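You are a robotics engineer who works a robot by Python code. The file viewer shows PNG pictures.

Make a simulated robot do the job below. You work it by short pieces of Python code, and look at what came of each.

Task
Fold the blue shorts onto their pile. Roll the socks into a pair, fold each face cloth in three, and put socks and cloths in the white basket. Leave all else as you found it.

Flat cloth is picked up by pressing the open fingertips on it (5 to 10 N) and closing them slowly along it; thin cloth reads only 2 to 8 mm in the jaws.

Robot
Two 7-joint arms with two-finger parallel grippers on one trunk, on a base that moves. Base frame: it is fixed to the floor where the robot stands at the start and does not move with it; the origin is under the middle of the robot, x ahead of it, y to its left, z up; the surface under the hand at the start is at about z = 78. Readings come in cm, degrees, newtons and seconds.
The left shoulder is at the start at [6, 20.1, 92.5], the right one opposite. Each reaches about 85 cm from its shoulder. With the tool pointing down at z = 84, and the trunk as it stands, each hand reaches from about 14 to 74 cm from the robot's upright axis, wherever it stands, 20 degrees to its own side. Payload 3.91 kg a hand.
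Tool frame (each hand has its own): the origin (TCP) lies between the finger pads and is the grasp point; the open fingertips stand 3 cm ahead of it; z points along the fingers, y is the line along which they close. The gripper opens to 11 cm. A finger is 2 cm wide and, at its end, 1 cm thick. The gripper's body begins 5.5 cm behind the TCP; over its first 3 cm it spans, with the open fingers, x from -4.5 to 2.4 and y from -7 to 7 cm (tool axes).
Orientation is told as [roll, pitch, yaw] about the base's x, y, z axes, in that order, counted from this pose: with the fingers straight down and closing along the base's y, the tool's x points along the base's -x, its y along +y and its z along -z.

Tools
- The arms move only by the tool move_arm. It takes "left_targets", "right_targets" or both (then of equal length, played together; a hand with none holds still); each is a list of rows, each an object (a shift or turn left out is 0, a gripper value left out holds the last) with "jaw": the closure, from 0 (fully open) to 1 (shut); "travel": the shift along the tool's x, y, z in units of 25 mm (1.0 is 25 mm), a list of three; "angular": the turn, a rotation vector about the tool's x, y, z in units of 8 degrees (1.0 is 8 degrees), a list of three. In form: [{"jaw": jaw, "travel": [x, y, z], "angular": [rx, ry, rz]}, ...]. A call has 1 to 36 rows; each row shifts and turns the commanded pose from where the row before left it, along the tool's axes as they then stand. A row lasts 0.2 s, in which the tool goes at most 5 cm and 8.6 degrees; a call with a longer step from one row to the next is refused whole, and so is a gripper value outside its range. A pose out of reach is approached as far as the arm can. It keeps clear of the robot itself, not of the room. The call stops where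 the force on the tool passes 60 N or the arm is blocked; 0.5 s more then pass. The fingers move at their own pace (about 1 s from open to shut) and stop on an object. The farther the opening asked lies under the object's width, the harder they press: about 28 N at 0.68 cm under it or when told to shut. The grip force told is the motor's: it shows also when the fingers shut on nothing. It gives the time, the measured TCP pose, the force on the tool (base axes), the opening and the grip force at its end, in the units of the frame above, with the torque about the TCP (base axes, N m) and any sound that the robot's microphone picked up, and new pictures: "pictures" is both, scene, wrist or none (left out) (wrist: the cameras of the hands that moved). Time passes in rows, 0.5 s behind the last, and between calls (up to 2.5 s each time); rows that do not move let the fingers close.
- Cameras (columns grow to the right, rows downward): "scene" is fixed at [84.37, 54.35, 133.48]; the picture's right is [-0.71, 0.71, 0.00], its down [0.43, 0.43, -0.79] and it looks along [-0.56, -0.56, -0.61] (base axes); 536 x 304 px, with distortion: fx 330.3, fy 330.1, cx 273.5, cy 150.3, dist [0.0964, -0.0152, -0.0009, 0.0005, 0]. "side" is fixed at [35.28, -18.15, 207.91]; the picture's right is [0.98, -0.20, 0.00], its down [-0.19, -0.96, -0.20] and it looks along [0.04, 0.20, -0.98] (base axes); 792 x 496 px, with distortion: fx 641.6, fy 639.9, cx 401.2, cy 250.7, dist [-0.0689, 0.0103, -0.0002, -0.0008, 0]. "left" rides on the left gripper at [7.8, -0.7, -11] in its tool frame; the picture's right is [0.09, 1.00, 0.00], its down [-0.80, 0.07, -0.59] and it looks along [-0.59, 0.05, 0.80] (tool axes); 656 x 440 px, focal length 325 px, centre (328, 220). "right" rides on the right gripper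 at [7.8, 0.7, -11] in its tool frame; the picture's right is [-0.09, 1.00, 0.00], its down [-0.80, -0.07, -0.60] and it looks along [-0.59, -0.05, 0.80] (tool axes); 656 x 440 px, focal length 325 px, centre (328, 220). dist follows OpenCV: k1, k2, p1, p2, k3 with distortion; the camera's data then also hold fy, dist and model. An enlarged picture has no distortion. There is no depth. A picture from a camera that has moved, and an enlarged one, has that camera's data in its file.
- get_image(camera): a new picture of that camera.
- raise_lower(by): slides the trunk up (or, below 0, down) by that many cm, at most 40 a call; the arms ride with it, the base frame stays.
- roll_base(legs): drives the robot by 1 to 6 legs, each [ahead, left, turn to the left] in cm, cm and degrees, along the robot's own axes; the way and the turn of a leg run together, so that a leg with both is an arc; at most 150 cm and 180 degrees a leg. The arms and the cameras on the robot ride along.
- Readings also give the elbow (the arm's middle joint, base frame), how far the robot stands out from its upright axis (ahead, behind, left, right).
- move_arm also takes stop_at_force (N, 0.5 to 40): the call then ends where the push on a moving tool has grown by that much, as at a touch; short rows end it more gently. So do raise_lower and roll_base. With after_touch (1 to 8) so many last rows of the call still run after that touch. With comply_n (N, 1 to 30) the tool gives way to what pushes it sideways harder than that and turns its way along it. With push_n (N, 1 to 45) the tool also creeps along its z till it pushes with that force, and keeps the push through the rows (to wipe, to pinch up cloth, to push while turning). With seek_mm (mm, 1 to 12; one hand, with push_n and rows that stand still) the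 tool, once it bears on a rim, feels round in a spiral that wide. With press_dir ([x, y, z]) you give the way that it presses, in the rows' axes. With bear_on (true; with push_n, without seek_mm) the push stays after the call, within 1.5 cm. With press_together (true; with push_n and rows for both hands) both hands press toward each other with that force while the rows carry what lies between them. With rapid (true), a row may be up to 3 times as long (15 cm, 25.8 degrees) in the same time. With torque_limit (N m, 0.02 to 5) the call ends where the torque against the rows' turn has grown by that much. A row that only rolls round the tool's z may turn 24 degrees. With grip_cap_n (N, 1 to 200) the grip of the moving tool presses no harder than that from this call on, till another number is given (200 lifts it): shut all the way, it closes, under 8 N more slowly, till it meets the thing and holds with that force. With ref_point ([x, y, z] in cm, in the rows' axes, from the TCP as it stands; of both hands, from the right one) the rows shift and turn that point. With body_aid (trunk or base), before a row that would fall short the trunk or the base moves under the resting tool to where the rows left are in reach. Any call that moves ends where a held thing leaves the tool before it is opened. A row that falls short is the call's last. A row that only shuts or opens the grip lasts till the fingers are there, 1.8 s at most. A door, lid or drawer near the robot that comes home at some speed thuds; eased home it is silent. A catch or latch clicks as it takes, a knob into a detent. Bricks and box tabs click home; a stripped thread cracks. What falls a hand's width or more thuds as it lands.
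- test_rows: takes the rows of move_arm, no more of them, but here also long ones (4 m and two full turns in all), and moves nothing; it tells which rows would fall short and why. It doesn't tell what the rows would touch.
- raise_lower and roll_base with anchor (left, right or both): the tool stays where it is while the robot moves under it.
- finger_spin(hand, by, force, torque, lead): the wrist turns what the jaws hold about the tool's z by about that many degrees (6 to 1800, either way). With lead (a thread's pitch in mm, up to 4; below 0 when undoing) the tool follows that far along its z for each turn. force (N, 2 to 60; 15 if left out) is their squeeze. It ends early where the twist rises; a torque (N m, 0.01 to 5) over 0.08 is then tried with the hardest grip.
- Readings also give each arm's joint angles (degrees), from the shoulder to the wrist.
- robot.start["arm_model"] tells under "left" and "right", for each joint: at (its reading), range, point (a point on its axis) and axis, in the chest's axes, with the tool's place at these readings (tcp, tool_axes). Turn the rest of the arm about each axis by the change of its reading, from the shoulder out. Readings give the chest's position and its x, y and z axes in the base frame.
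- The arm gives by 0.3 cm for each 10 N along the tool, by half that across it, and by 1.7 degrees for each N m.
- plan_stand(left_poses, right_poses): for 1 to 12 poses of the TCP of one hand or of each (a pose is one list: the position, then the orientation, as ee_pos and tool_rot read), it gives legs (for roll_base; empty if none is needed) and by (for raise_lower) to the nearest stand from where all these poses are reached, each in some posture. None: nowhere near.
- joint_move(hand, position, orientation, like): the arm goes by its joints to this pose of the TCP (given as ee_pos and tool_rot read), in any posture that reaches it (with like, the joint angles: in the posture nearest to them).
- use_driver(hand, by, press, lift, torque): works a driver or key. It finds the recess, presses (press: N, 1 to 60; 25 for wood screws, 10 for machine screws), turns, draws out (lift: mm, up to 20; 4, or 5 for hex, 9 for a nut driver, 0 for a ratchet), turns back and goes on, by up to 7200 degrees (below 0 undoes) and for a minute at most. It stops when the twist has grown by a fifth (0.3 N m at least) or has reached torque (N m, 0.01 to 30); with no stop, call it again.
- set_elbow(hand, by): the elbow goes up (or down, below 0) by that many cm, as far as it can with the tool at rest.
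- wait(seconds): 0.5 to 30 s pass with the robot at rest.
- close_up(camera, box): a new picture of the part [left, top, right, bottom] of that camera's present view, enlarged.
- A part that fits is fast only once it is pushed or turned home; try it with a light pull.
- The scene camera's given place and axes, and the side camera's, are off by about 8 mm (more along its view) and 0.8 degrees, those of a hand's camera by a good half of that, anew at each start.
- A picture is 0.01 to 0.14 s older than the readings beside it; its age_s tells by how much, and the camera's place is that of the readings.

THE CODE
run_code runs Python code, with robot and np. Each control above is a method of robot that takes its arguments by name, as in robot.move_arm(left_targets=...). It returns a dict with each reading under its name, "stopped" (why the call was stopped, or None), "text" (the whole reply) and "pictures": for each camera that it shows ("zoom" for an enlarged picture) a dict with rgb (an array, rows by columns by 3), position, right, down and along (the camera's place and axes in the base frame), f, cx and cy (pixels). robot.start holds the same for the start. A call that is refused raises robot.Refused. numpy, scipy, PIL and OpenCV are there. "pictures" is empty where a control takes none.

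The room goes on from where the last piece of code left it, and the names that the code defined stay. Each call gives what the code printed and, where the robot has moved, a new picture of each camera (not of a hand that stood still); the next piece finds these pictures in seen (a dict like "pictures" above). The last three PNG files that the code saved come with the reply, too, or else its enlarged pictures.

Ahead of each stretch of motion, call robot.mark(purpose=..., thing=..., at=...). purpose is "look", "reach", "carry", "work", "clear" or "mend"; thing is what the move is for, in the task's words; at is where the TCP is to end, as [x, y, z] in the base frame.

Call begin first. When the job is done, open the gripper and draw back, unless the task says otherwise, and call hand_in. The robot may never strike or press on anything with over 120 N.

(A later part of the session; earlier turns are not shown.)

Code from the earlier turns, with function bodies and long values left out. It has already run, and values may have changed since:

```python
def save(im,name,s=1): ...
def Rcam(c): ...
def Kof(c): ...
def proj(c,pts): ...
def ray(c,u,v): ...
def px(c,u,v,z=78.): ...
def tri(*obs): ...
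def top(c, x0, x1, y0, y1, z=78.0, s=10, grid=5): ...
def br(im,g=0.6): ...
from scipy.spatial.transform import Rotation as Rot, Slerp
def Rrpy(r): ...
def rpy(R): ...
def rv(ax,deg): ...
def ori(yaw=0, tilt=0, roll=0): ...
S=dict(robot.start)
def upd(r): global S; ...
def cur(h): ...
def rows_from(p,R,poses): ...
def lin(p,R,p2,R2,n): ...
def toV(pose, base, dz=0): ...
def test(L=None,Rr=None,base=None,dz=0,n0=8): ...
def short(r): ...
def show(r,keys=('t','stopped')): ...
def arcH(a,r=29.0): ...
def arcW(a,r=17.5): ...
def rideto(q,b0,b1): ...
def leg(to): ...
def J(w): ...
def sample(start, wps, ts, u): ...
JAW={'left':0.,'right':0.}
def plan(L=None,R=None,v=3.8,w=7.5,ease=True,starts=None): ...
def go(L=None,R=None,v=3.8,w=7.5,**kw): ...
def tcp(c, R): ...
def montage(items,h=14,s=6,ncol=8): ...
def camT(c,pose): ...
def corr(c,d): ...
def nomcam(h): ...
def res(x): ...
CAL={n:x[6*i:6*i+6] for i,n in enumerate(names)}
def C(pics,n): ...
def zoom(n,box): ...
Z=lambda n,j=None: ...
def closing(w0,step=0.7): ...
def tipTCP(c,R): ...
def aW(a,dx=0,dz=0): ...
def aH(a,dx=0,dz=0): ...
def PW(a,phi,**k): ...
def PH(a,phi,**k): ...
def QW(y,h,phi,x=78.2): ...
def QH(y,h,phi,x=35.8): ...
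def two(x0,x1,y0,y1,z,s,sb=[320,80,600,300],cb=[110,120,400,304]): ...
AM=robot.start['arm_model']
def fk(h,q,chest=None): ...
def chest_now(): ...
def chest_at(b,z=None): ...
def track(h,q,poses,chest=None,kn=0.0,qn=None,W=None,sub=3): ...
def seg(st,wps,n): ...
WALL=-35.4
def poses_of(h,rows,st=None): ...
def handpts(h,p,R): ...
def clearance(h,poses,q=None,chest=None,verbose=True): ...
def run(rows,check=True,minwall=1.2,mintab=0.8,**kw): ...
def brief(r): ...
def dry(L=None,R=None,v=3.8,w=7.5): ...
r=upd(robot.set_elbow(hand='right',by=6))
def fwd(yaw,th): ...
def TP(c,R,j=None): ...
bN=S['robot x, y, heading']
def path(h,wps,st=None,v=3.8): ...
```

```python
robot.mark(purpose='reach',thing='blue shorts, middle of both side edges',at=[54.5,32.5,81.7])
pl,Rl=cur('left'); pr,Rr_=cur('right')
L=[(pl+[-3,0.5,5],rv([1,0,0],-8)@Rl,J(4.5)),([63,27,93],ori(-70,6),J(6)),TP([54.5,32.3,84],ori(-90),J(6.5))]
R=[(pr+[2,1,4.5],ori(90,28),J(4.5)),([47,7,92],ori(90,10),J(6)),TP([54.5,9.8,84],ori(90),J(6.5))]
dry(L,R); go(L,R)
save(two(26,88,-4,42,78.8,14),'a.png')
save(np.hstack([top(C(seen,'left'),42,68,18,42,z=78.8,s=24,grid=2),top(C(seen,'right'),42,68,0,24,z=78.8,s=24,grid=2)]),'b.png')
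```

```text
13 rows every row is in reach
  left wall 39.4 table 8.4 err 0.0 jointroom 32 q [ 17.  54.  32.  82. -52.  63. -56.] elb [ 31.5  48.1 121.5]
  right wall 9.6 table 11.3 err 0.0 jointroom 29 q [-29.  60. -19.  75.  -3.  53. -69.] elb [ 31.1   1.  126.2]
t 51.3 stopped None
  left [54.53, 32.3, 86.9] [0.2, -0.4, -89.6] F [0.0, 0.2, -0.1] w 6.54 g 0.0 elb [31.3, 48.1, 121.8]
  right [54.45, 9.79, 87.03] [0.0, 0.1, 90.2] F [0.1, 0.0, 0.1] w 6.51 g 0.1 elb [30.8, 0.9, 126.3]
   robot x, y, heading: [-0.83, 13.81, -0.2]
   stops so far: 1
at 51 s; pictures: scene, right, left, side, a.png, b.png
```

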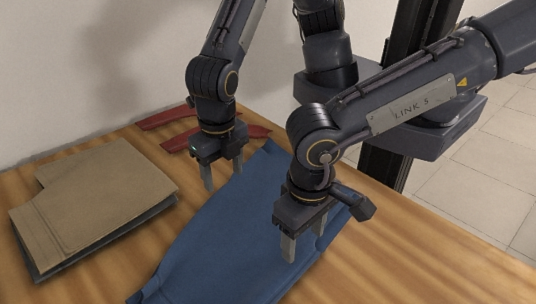

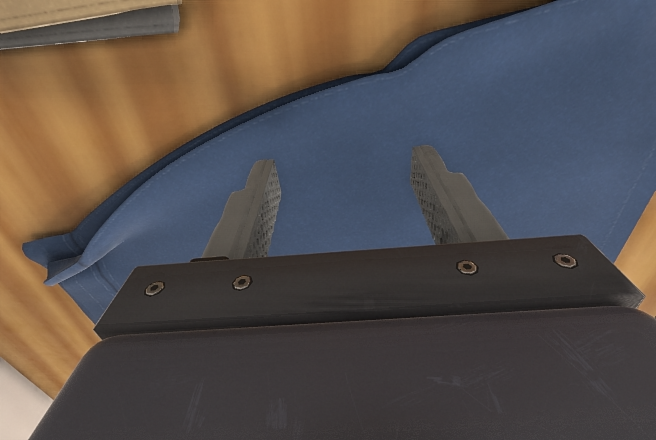

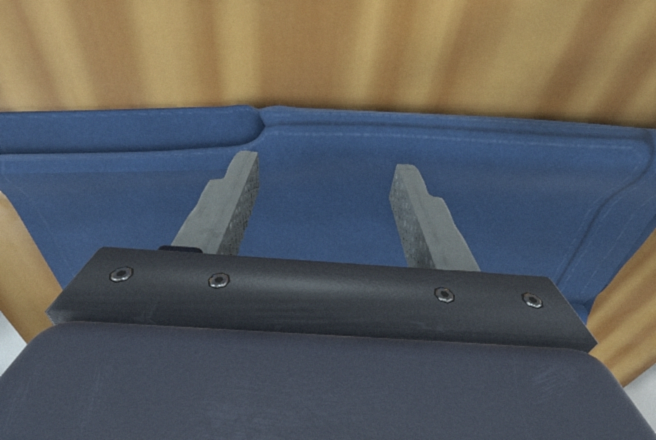

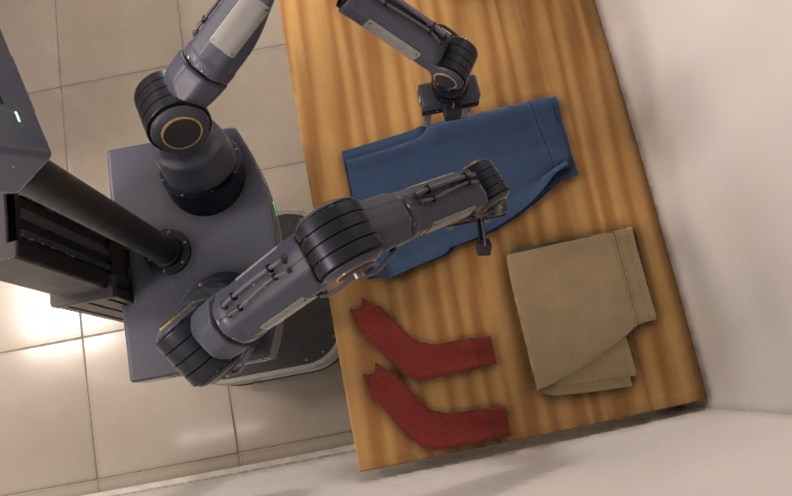

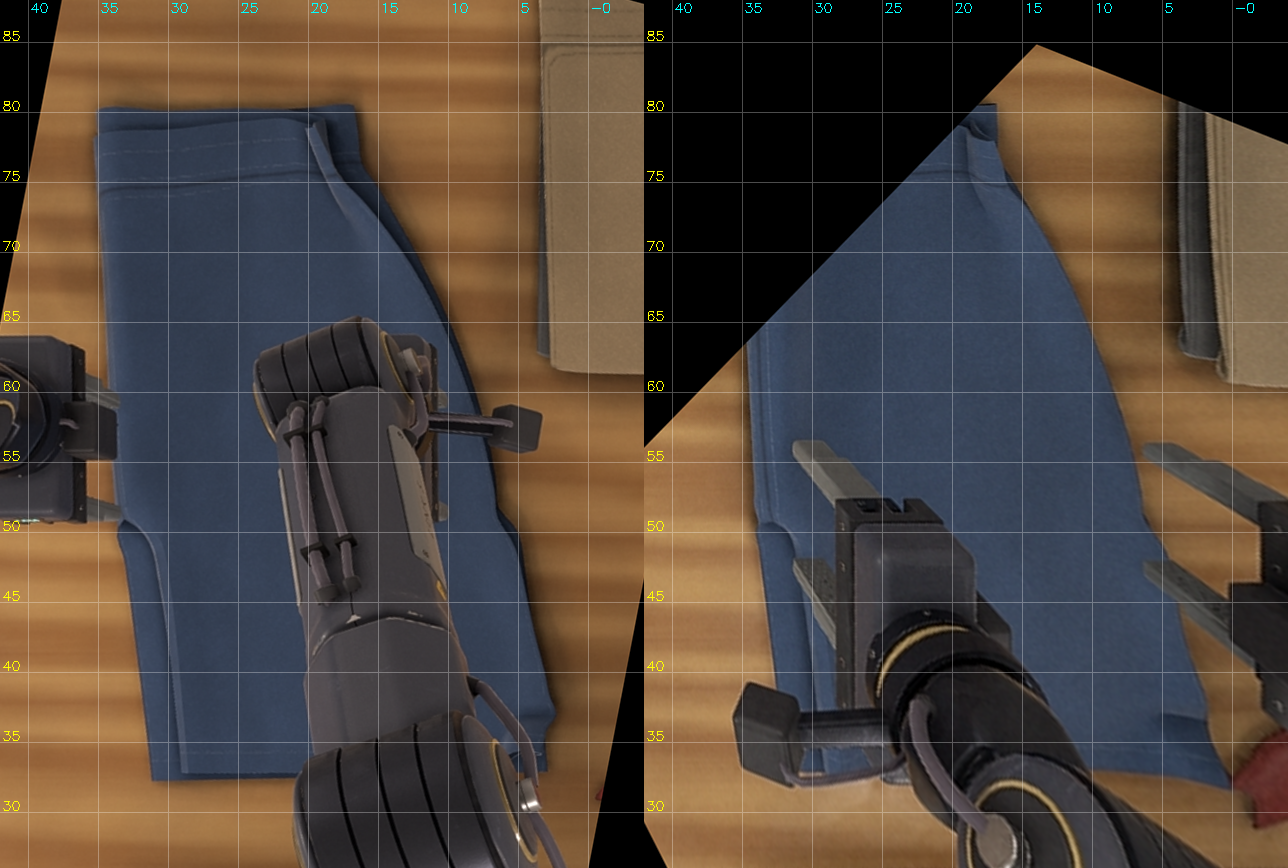

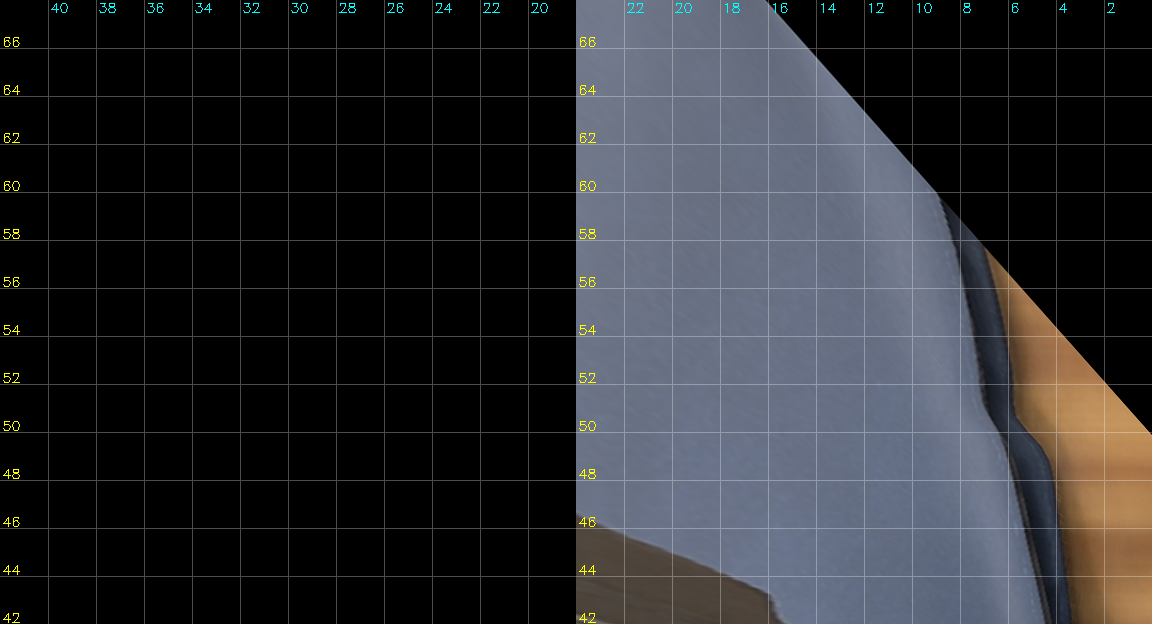

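```python
def img(n): return corr(robot.get_image(camera=n)['pictures'][n],CAL[n])
go([TP([55,32.2,79.2],ori(-90),J(6))],[TP([55,9.5,79.2],ori(90),J(6))],v=1.8)
r=run({'left':Z(5)+closing(6,0.9),'right':Z(5)+closing(6,0.9)},push_n=8)
```

```text
t 52.8 stopped None
  left [54.98, 32.15, 82.23] [-0.1, 0.1, -90.2] F [0.1, -0.2, 0.7] w 5.95 g 0.5 elb [33.1, 47.8, 118.9]
  right [54.99, 9.5, 82.17] [-0.1, 0.0, 89.9] F [0.0, 0.0, 0.1] w 5.92 g 0.1 elb [32.8, 1.3, 123.5]
   robot x, y, heading: [-0.83, 13.81, -0.2]
   stops so far: 1
t 57.6 stopped None
  left [55.01, 31.98, 81.57] [0.0, 0.0, -90.4] F [0.6, -3.0, 8.1] w 0.53 g 19.5 elb [33.3, 47.6, 118.5]
  right [54.96, 9.59, 81.44] [0.1, -0.6, 89.9] F [-1.7, 2.6, 8.2] w 0.8 g 27.8 elb [33.2, 1.2, 123.0]
   robot x, y, heading: [-0.83, 13.81, -0.2]
   stops so far: 1
at 58 s; pictures: scene, right, left, side
```

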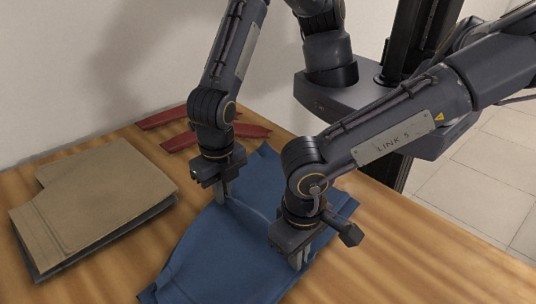

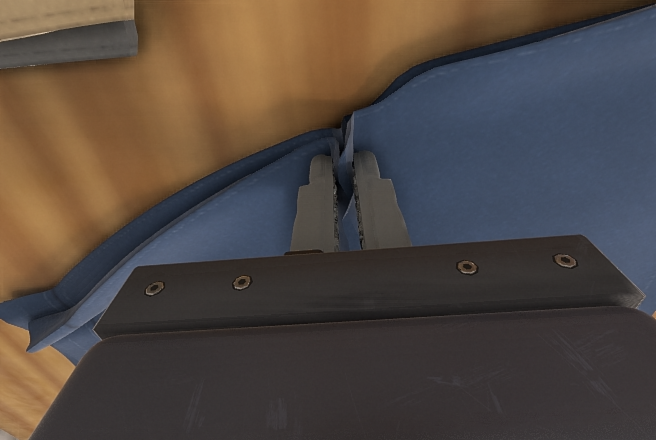

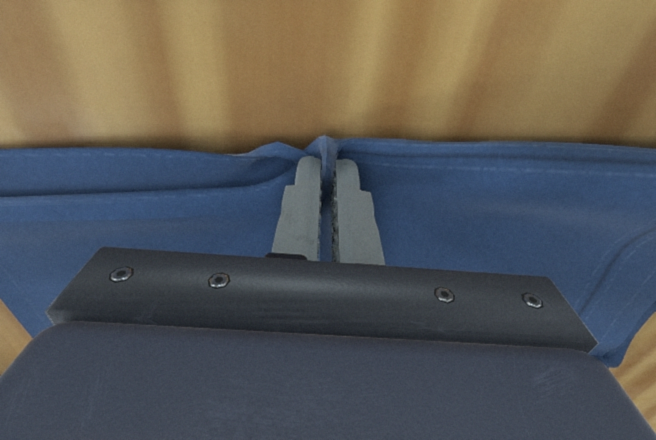

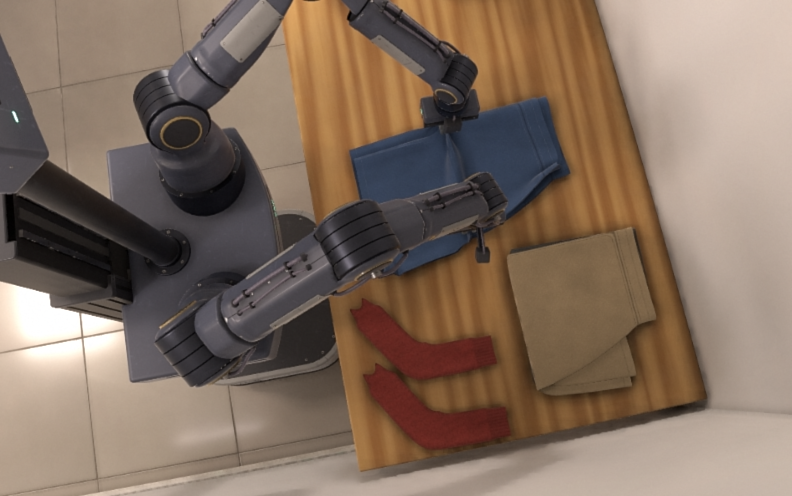

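```python
robot.mark(purpose='carry',thing='blue shorts to their pile',at=[60,0.7,85])
go([TP([55,32.1,88],fwd(-90,5),1.)],[TP([55,9.5,88],fwd(90,5),1.)],v=2.2)
save(br(zoom('scene',[110,120,400,304]),.75),'b.png',2)
```

```text
t 59.3 stopped None
  left [54.74, 32.1, 90.61] [4.8, -0.2, -90.2] F [0.2, -3.5, -0.8] w 0.42 g 28.4 elb [29.4, 48.2, 124.3]
  right [54.77, 9.7, 90.62] [-4.7, 0.2, 90.2] F [0.2, 3.7, -0.9] w 0.8 g 27.0 elb [28.8, 0.2, 128.8]
   robot x, y, heading: [-0.83, 13.81, -0.2]
   stops so far: 1
at 60 s; pictures: scene, right, left, side, b.png
```

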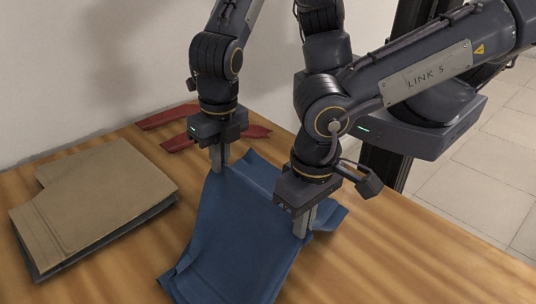

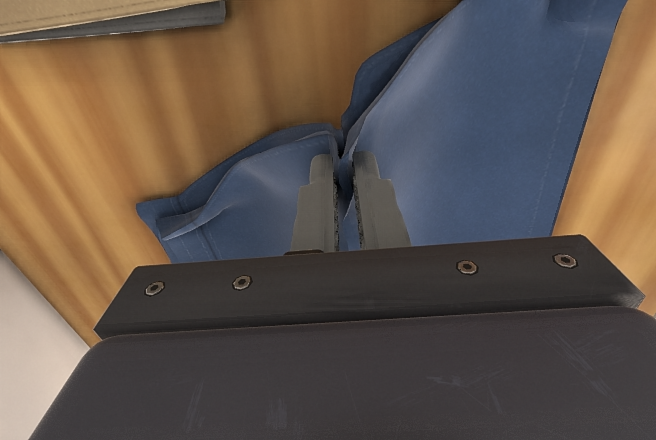

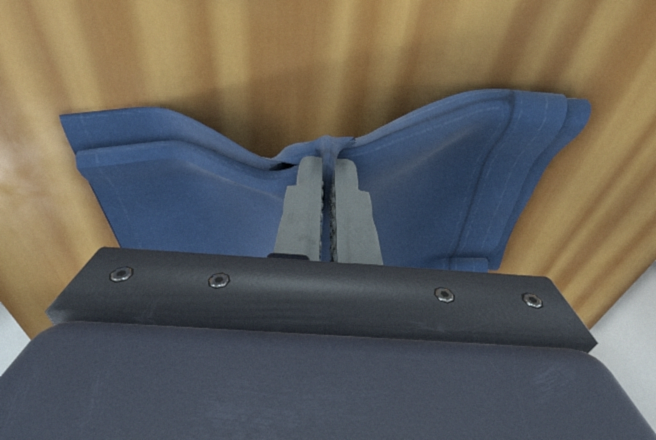

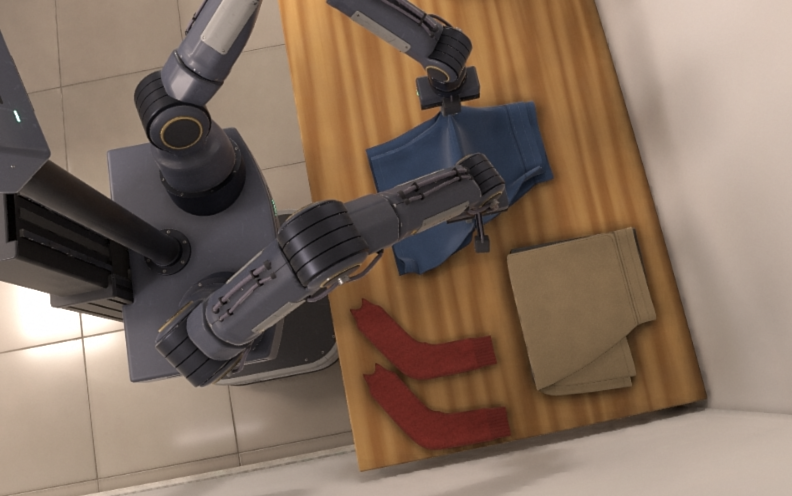

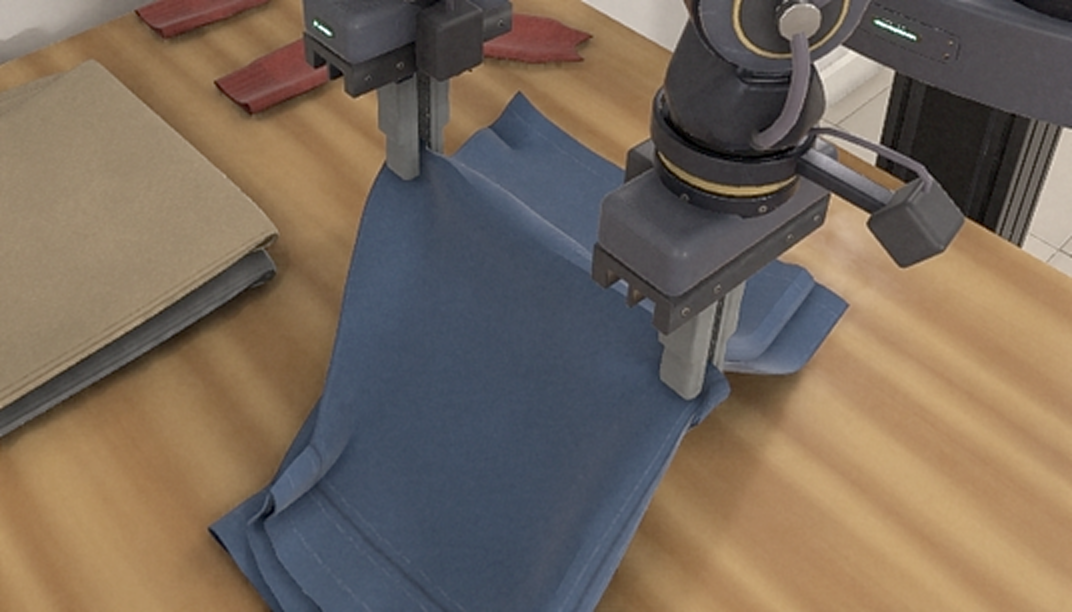

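```python
L=[TP([55.3,32,99],fwd(-90,18),1.),TP([58,31,106],fwd(-90,30),1.),TP([66,27,108],fwd(-90,45),1.)]
R=[TP([55.3,9.7,99],fwd(90,18),1.),TP([58,8.7,106],fwd(90,30),1.),TP([66,4.7,108],fwd(90,45),1.)]
dry(L,R,v=2.8); go(L,R,v=2.8)
b=[-0.3,2,0]
for h in('left','right'): clearance(h,[rideto(cur(h),S['robot x, y, heading'],b)],None,chest_at(b))
```

```text
11 rows every row is in reach
  left wall 56.4 table 18.7 err 0.0 jointroom 54 q [  5.  35.  33.  84. -73.  45. -36.] elb [ 24.7  44.9 131. ]
  right wall 26.5 table 18.7 err 0.0 jointroom 64 q [-41.  38. -32.  82. -23.  28. -60.] elb [ 21.   -2.6 135.3]
t 62.2 stopped None
  left [63.78, 26.92, 110.07] [44.8, 0.1, -90.0] F [1.5, -3.1, -2.2] w 0.38 g 27.8 elb [24.5, 45.0, 131.0]
  right [63.73, 4.6, 110.21] [-45.1, 0.2, 90.1] F [-0.5, 2.6, -2.0] w 0.73 g 26.0 elb [20.5, -2.9, 135.4]
   robot x, y, heading: [-0.83, 13.81, -0.1]
   stops so far: 1
  left wall 44.6 table 31.0 err 0.0 jointroom 69 q [  5.  36.  33.  83. -73.  46. -36.] elb [ 25.1  33.2 130.7]
  right wall 14.5 table 31.1 err 0.0 jointroom 71 q [-41.  38. -31.  81. -23.  28. -60.] elb [ 21.3 -14.6 135.1]
at 62 s; pictures: scene, right, left, side
```

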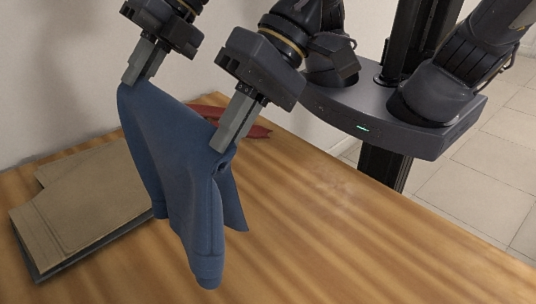

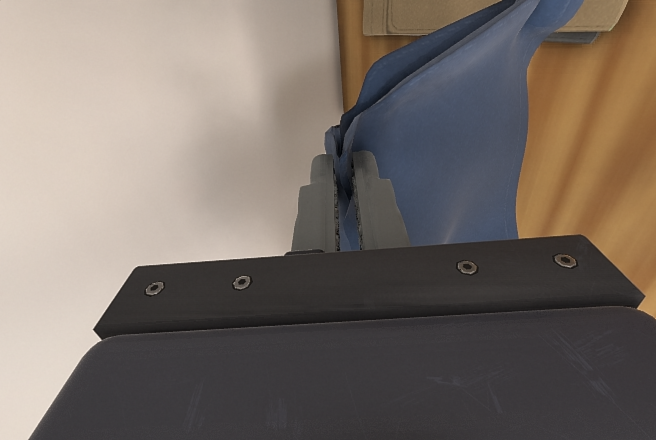

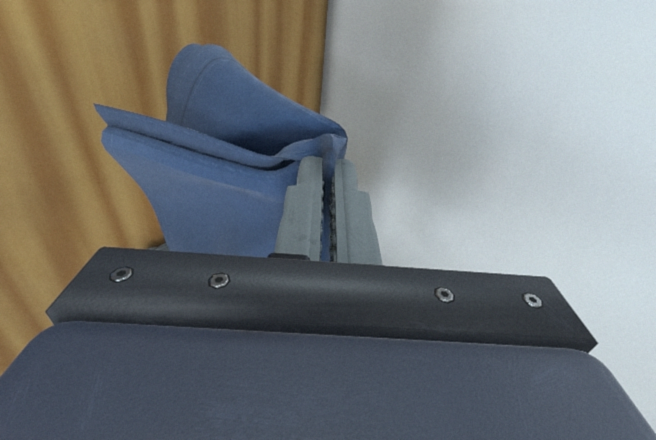

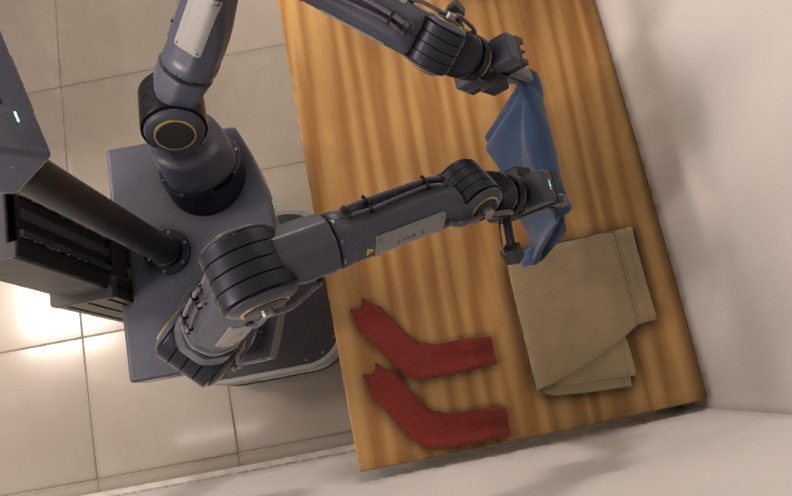

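```python
A6={n:C(seen,n) for n in seen}
print('leg inner low ply',tri((A6['scene'],248,231),(A6['left'],94,104),(A6['side'],486,137)))
print('waist fold low',tri((A6['scene'],212,288),(A6['left'],196,45)))
save(br(zoom('scene',[100,60,300,300]),.75),'a.png',2.2)
save(br(zoom('side',[440,50,640,290]),.75),'b.png',1.5)
save(br(zoom('left',[60,20,400,260]),.75),'c.png',1.5)
```

```text
leg inner low ply (array([61.3 , 25.53, 87.02]), [0.08, 0.11, 0.04])
waist fold low (array([71.11, 28.8 , 85.27]), [0.11, 0.11])
at 67 s; pictures: a.png, b.png, c.png
```

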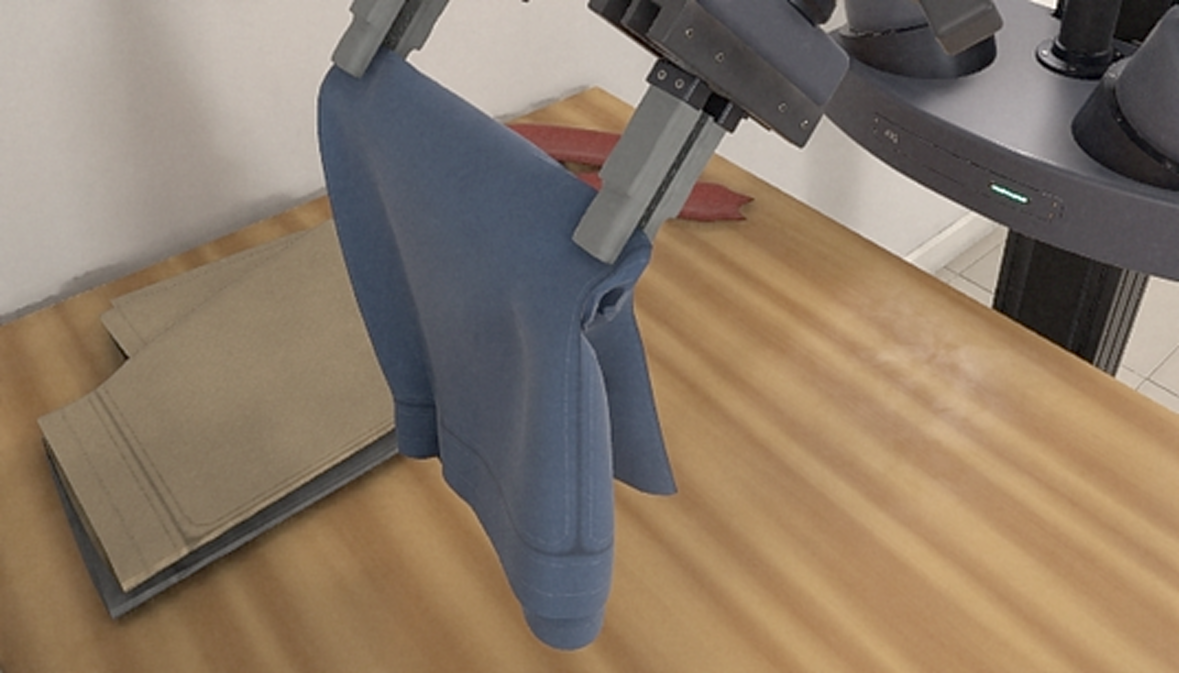

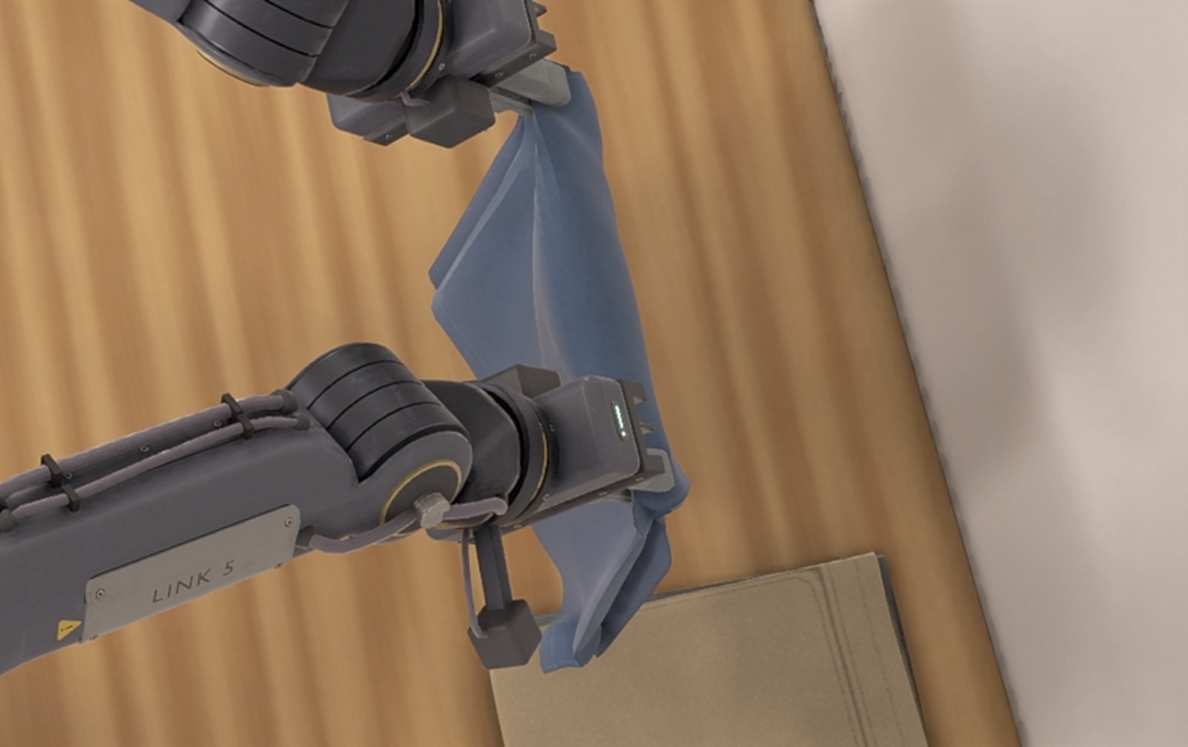

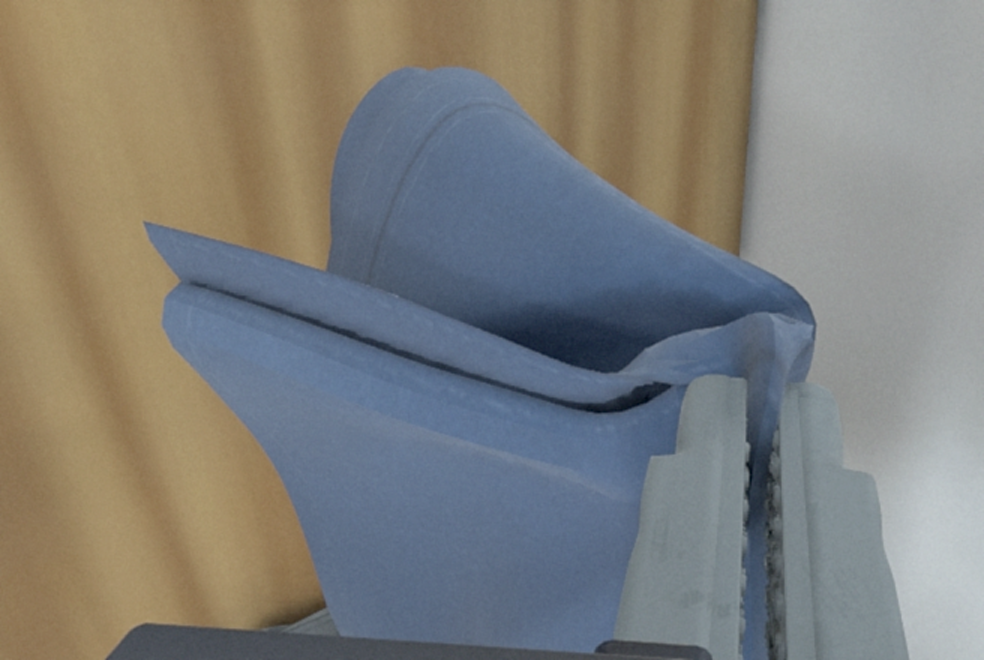

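```python
r=upd(robot.roll_base(legs=[leg([-0.2,2,0])])); brief(r)
L=[TP([77,5,107.5],fwd(-90,60),1.),TP([86.5,0.9,106],fwd(-90,74),1.),TP([87.8,0.6,101.7],fwd(-90,76),1.)]
R=[TP([77,-17.3,107.5],fwd(90,60),1.),TP([86.5,-21.4,106],fwd(90,74),1.),TP([87.8,-21.7,101.7],fwd(90,76),1.)]
dry(L,R,v=2.6)
```

```text
t 68.6 stopped None
  left [64.43, 15.42, 110.07] [44.9, 0.1, -89.9] F [1.5, -2.0, -2.4] w 0.38 g 27.8 elb [25.0, 33.3, 131.0]
  right [64.35, -6.84, 110.21] [-45.1, 0.3, 90.3] F [0.1, 2.5, -1.8] w 0.73 g 25.7 elb [21.2, -14.6, 135.4]
   robot x, y, heading: [-0.01, 1.84, -0.0]
   stops so far: 1
13 rows every row is in reach
  left wall 30.0 table 19.0 err 0.0 jointroom 27 q [ -16.   82.   16.   29. -116.   28.   -3.] elb [ 38.2  15.4 113.3]
  right wall 3.3 table 19.0 err 0.0 jointroom 47 q [ -6.  65. -23.  49. -20. -10. -70.] elb [ 36.5 -19.8 120. ]
at 69 s; pictures: scene, right, left, side
```

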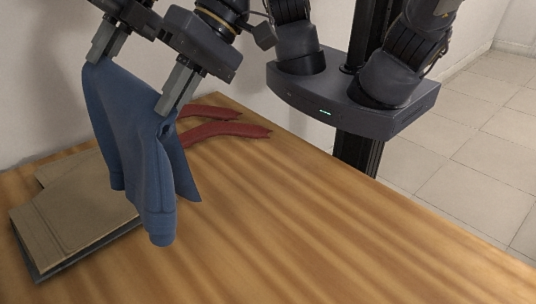

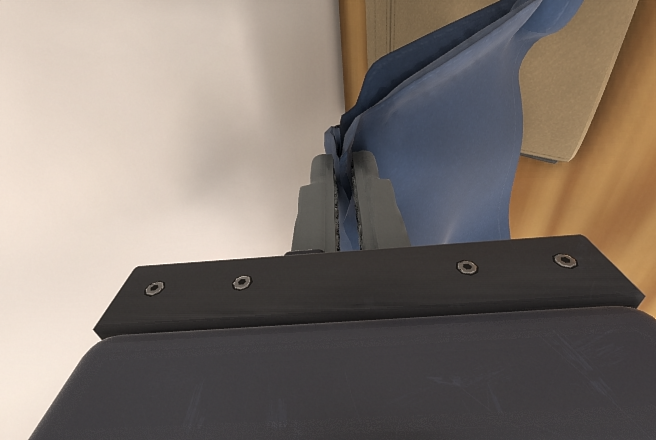

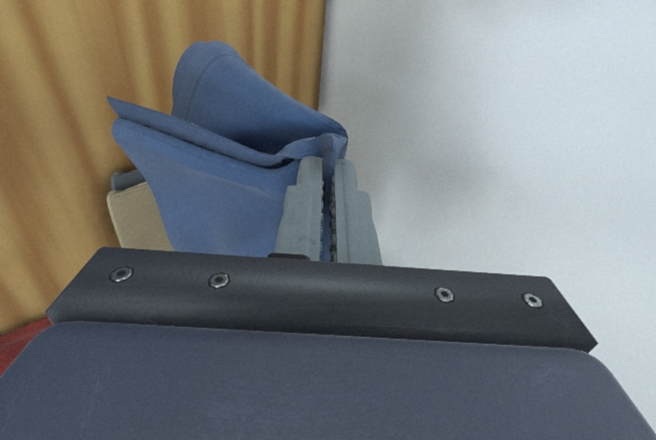

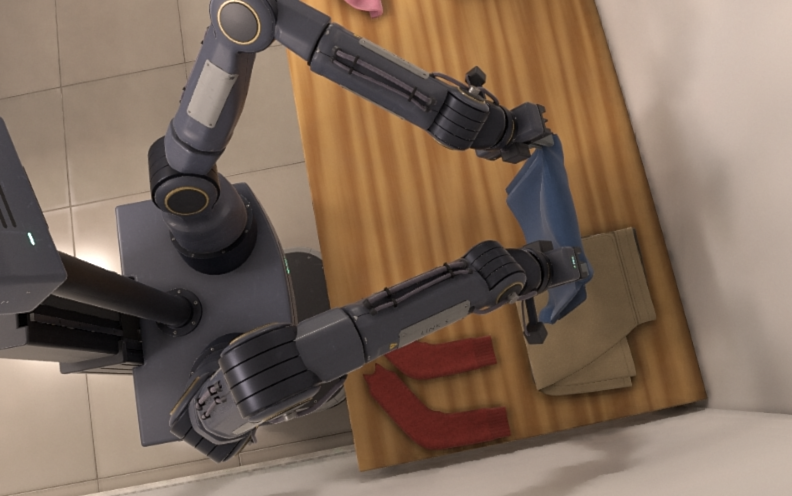

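```python
go(L,R,v=2.6)
save(br(zoom('scene',[0,100,200,304]),.75),'a.png',2.2)
```

```text
t 74.3 stopped None
  left [84.97, 0.29, 102.4] [75.7, -0.1, -90.3] F [1.9, -2.6, -3.0] w 0.38 g 28.2 elb [37.9, 15.3, 113.8]
  right [84.86, -21.93, 102.21] [-75.8, -0.2, 90.0] F [-0.3, 1.4, -1.2] w 0.7 g 24.2 elb [36.2, -19.8, 120.2]
   robot x, y, heading: [-0.01, 1.82, -0.0]
   stops so far: 1
at 75 s; pictures: scene, right, left, side, a.png
```

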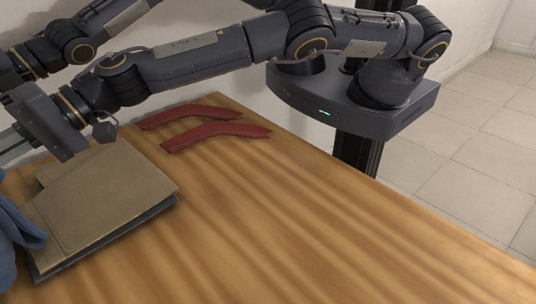

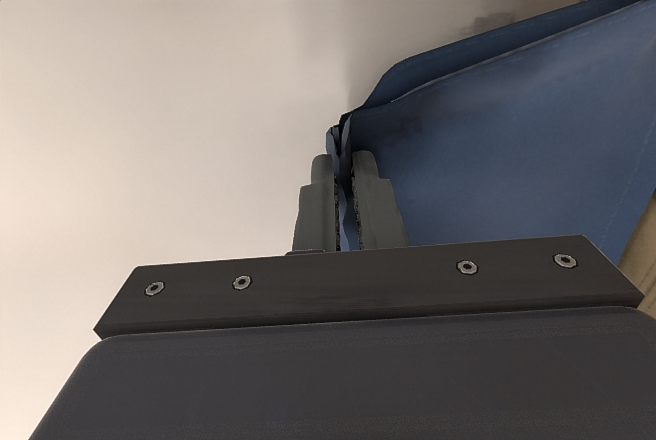

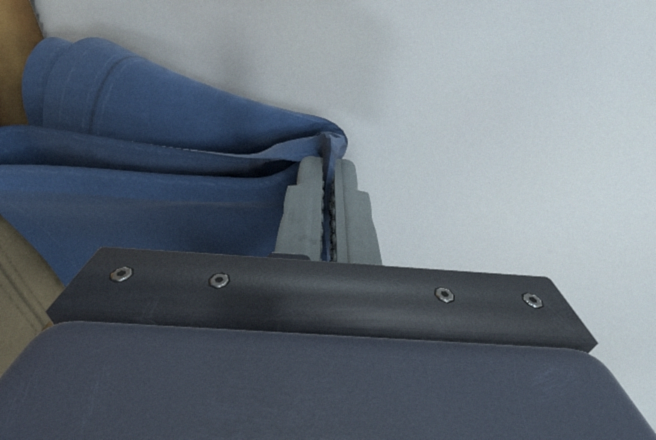

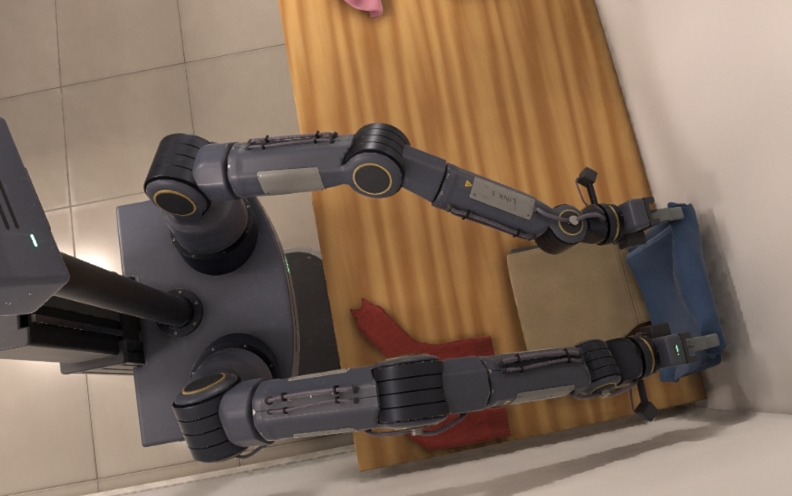

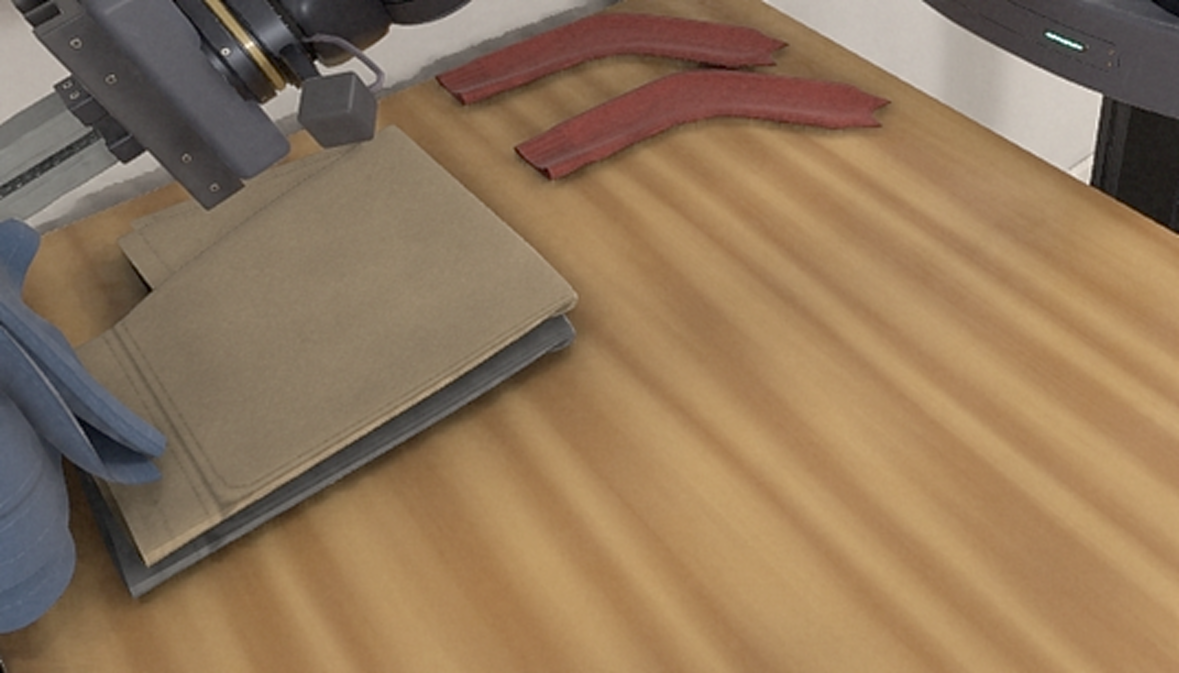

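```python
robot.mark(purpose='work',thing='blue shorts, fold across onto their pile',at=[62,0.7,85.5])
L=[TP([84,0.8,102.3],fwd(-90,73),1.),TP([79.5,0.8,100],fwd(-90,68),1.)]
R=[TP([84,-21.5,102.3],fwd(90,73),1.),TP([79.5,-21.5,100],fwd(90,68),1.)]
go(L,R,v=2)
save(br(zoom('scene',[0,100,200,304]),.75),'a.png',2.2)
```

```text
t 76.8 stopped None
  left [76.67, 0.76, 101.11] [68.3, -0.1, -89.6] F [2.1, -3.0, -2.7] w 0.38 g 28.4 elb [35.6, 19.3, 121.4]
  right [76.75, -21.46, 101.17] [-68.1, 0.2, 90.1] F [-0.2, 1.7, -1.4] w 0.7 g 24.0 elb [32.0, -18.8, 127.0]
   robot x, y, heading: [-0.01, 1.82, -0.0]
   stops so far: 1
at 77 s; pictures: scene, right, left, side, a.png
```

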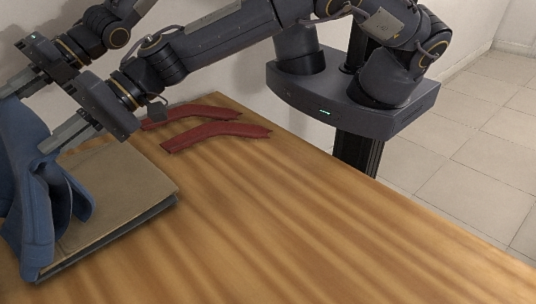

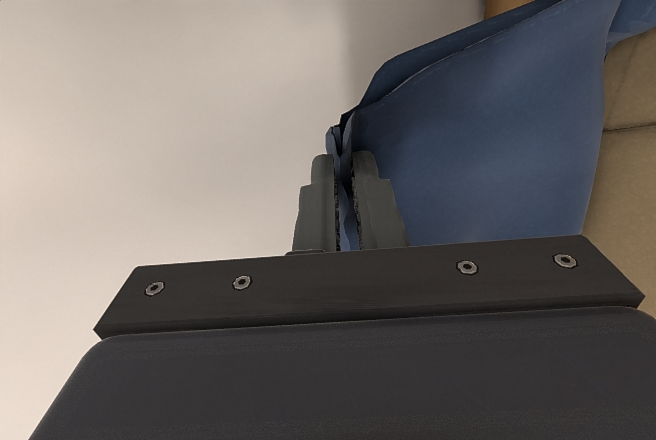

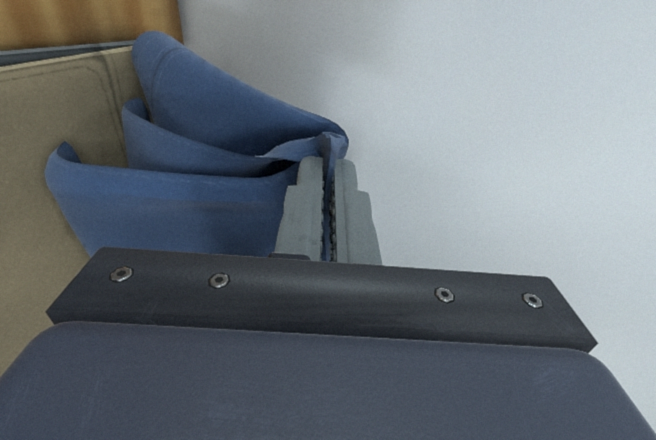

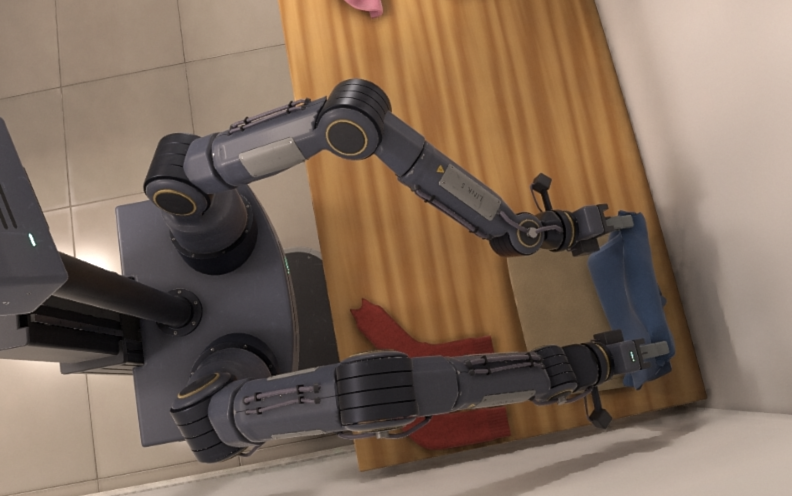

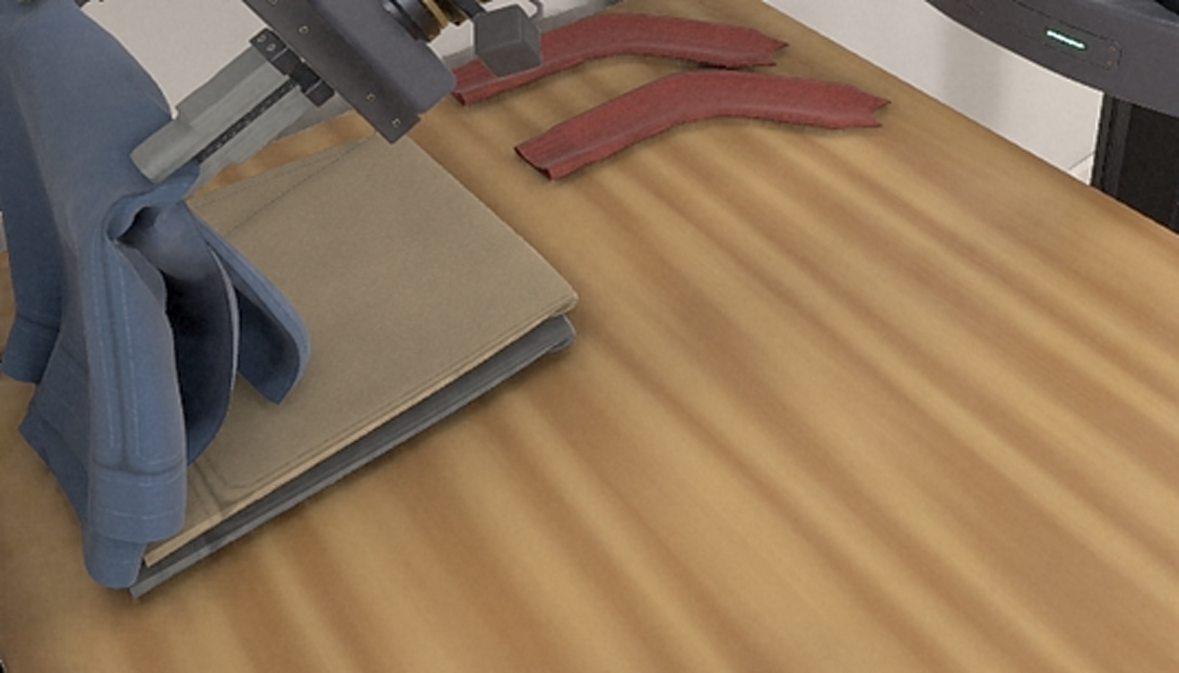

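```python
L=[TP([72,0.7,93],fwd(-90,60),1.),TP([66,0.6,86.8],fwd(-90,53),1.),TP([64.3,0.5,84.6],fwd(-90,51),1.)]
R=[TP([72,-21.6,93],fwd(90,60),1.),TP([66,-21.7,86.8],fwd(90,53),1.),TP([64.3,-21.8,84.6],fwd(90,51),1.)]
dry(L,R,v=2.2); go(L,R,v=2.2)
save(br(zoom('scene',[0,100,200,304]),.75),'a.png',2.2)
save(top(zoom('side',[480,200,700,420]),52,96,-36,10,z=82.5,s=18),'b.png')
```

```text
11 rows every row is in reach
  left wall 29.9 table 6.5 err 0.0 jointroom 40 q [ -13.   65.   16.   91. -124.   46.   28.] elb [ 36.   20.3 121.3]
  right wall 3.2 table 6.5 err 0.0 jointroom 49 q [-17.  54. -33. 103. -17. -25. -72.] elb [ 32.2 -17.7 127.1]
t 80.3 stopped None
  left [61.96, 0.62, 86.47] [51.3, 0.3, -90.5] F [2.4, -3.2, -0.7] w 0.38 g 28.6 elb [35.8, 20.59, 121.3]
  right [62.0, -21.71, 86.48] [-51.0, -0.2, 89.9] F [-0.1, 2.4, -0.2] w 0.7 g 23.6 elb [31.8, -18.1, 127.2]
   robot x, y, heading: [-0.01, 1.82, -0.0]
   stops so far: 1
at 80 s; pictures: scene, right, left, side, a.png, b.png
```

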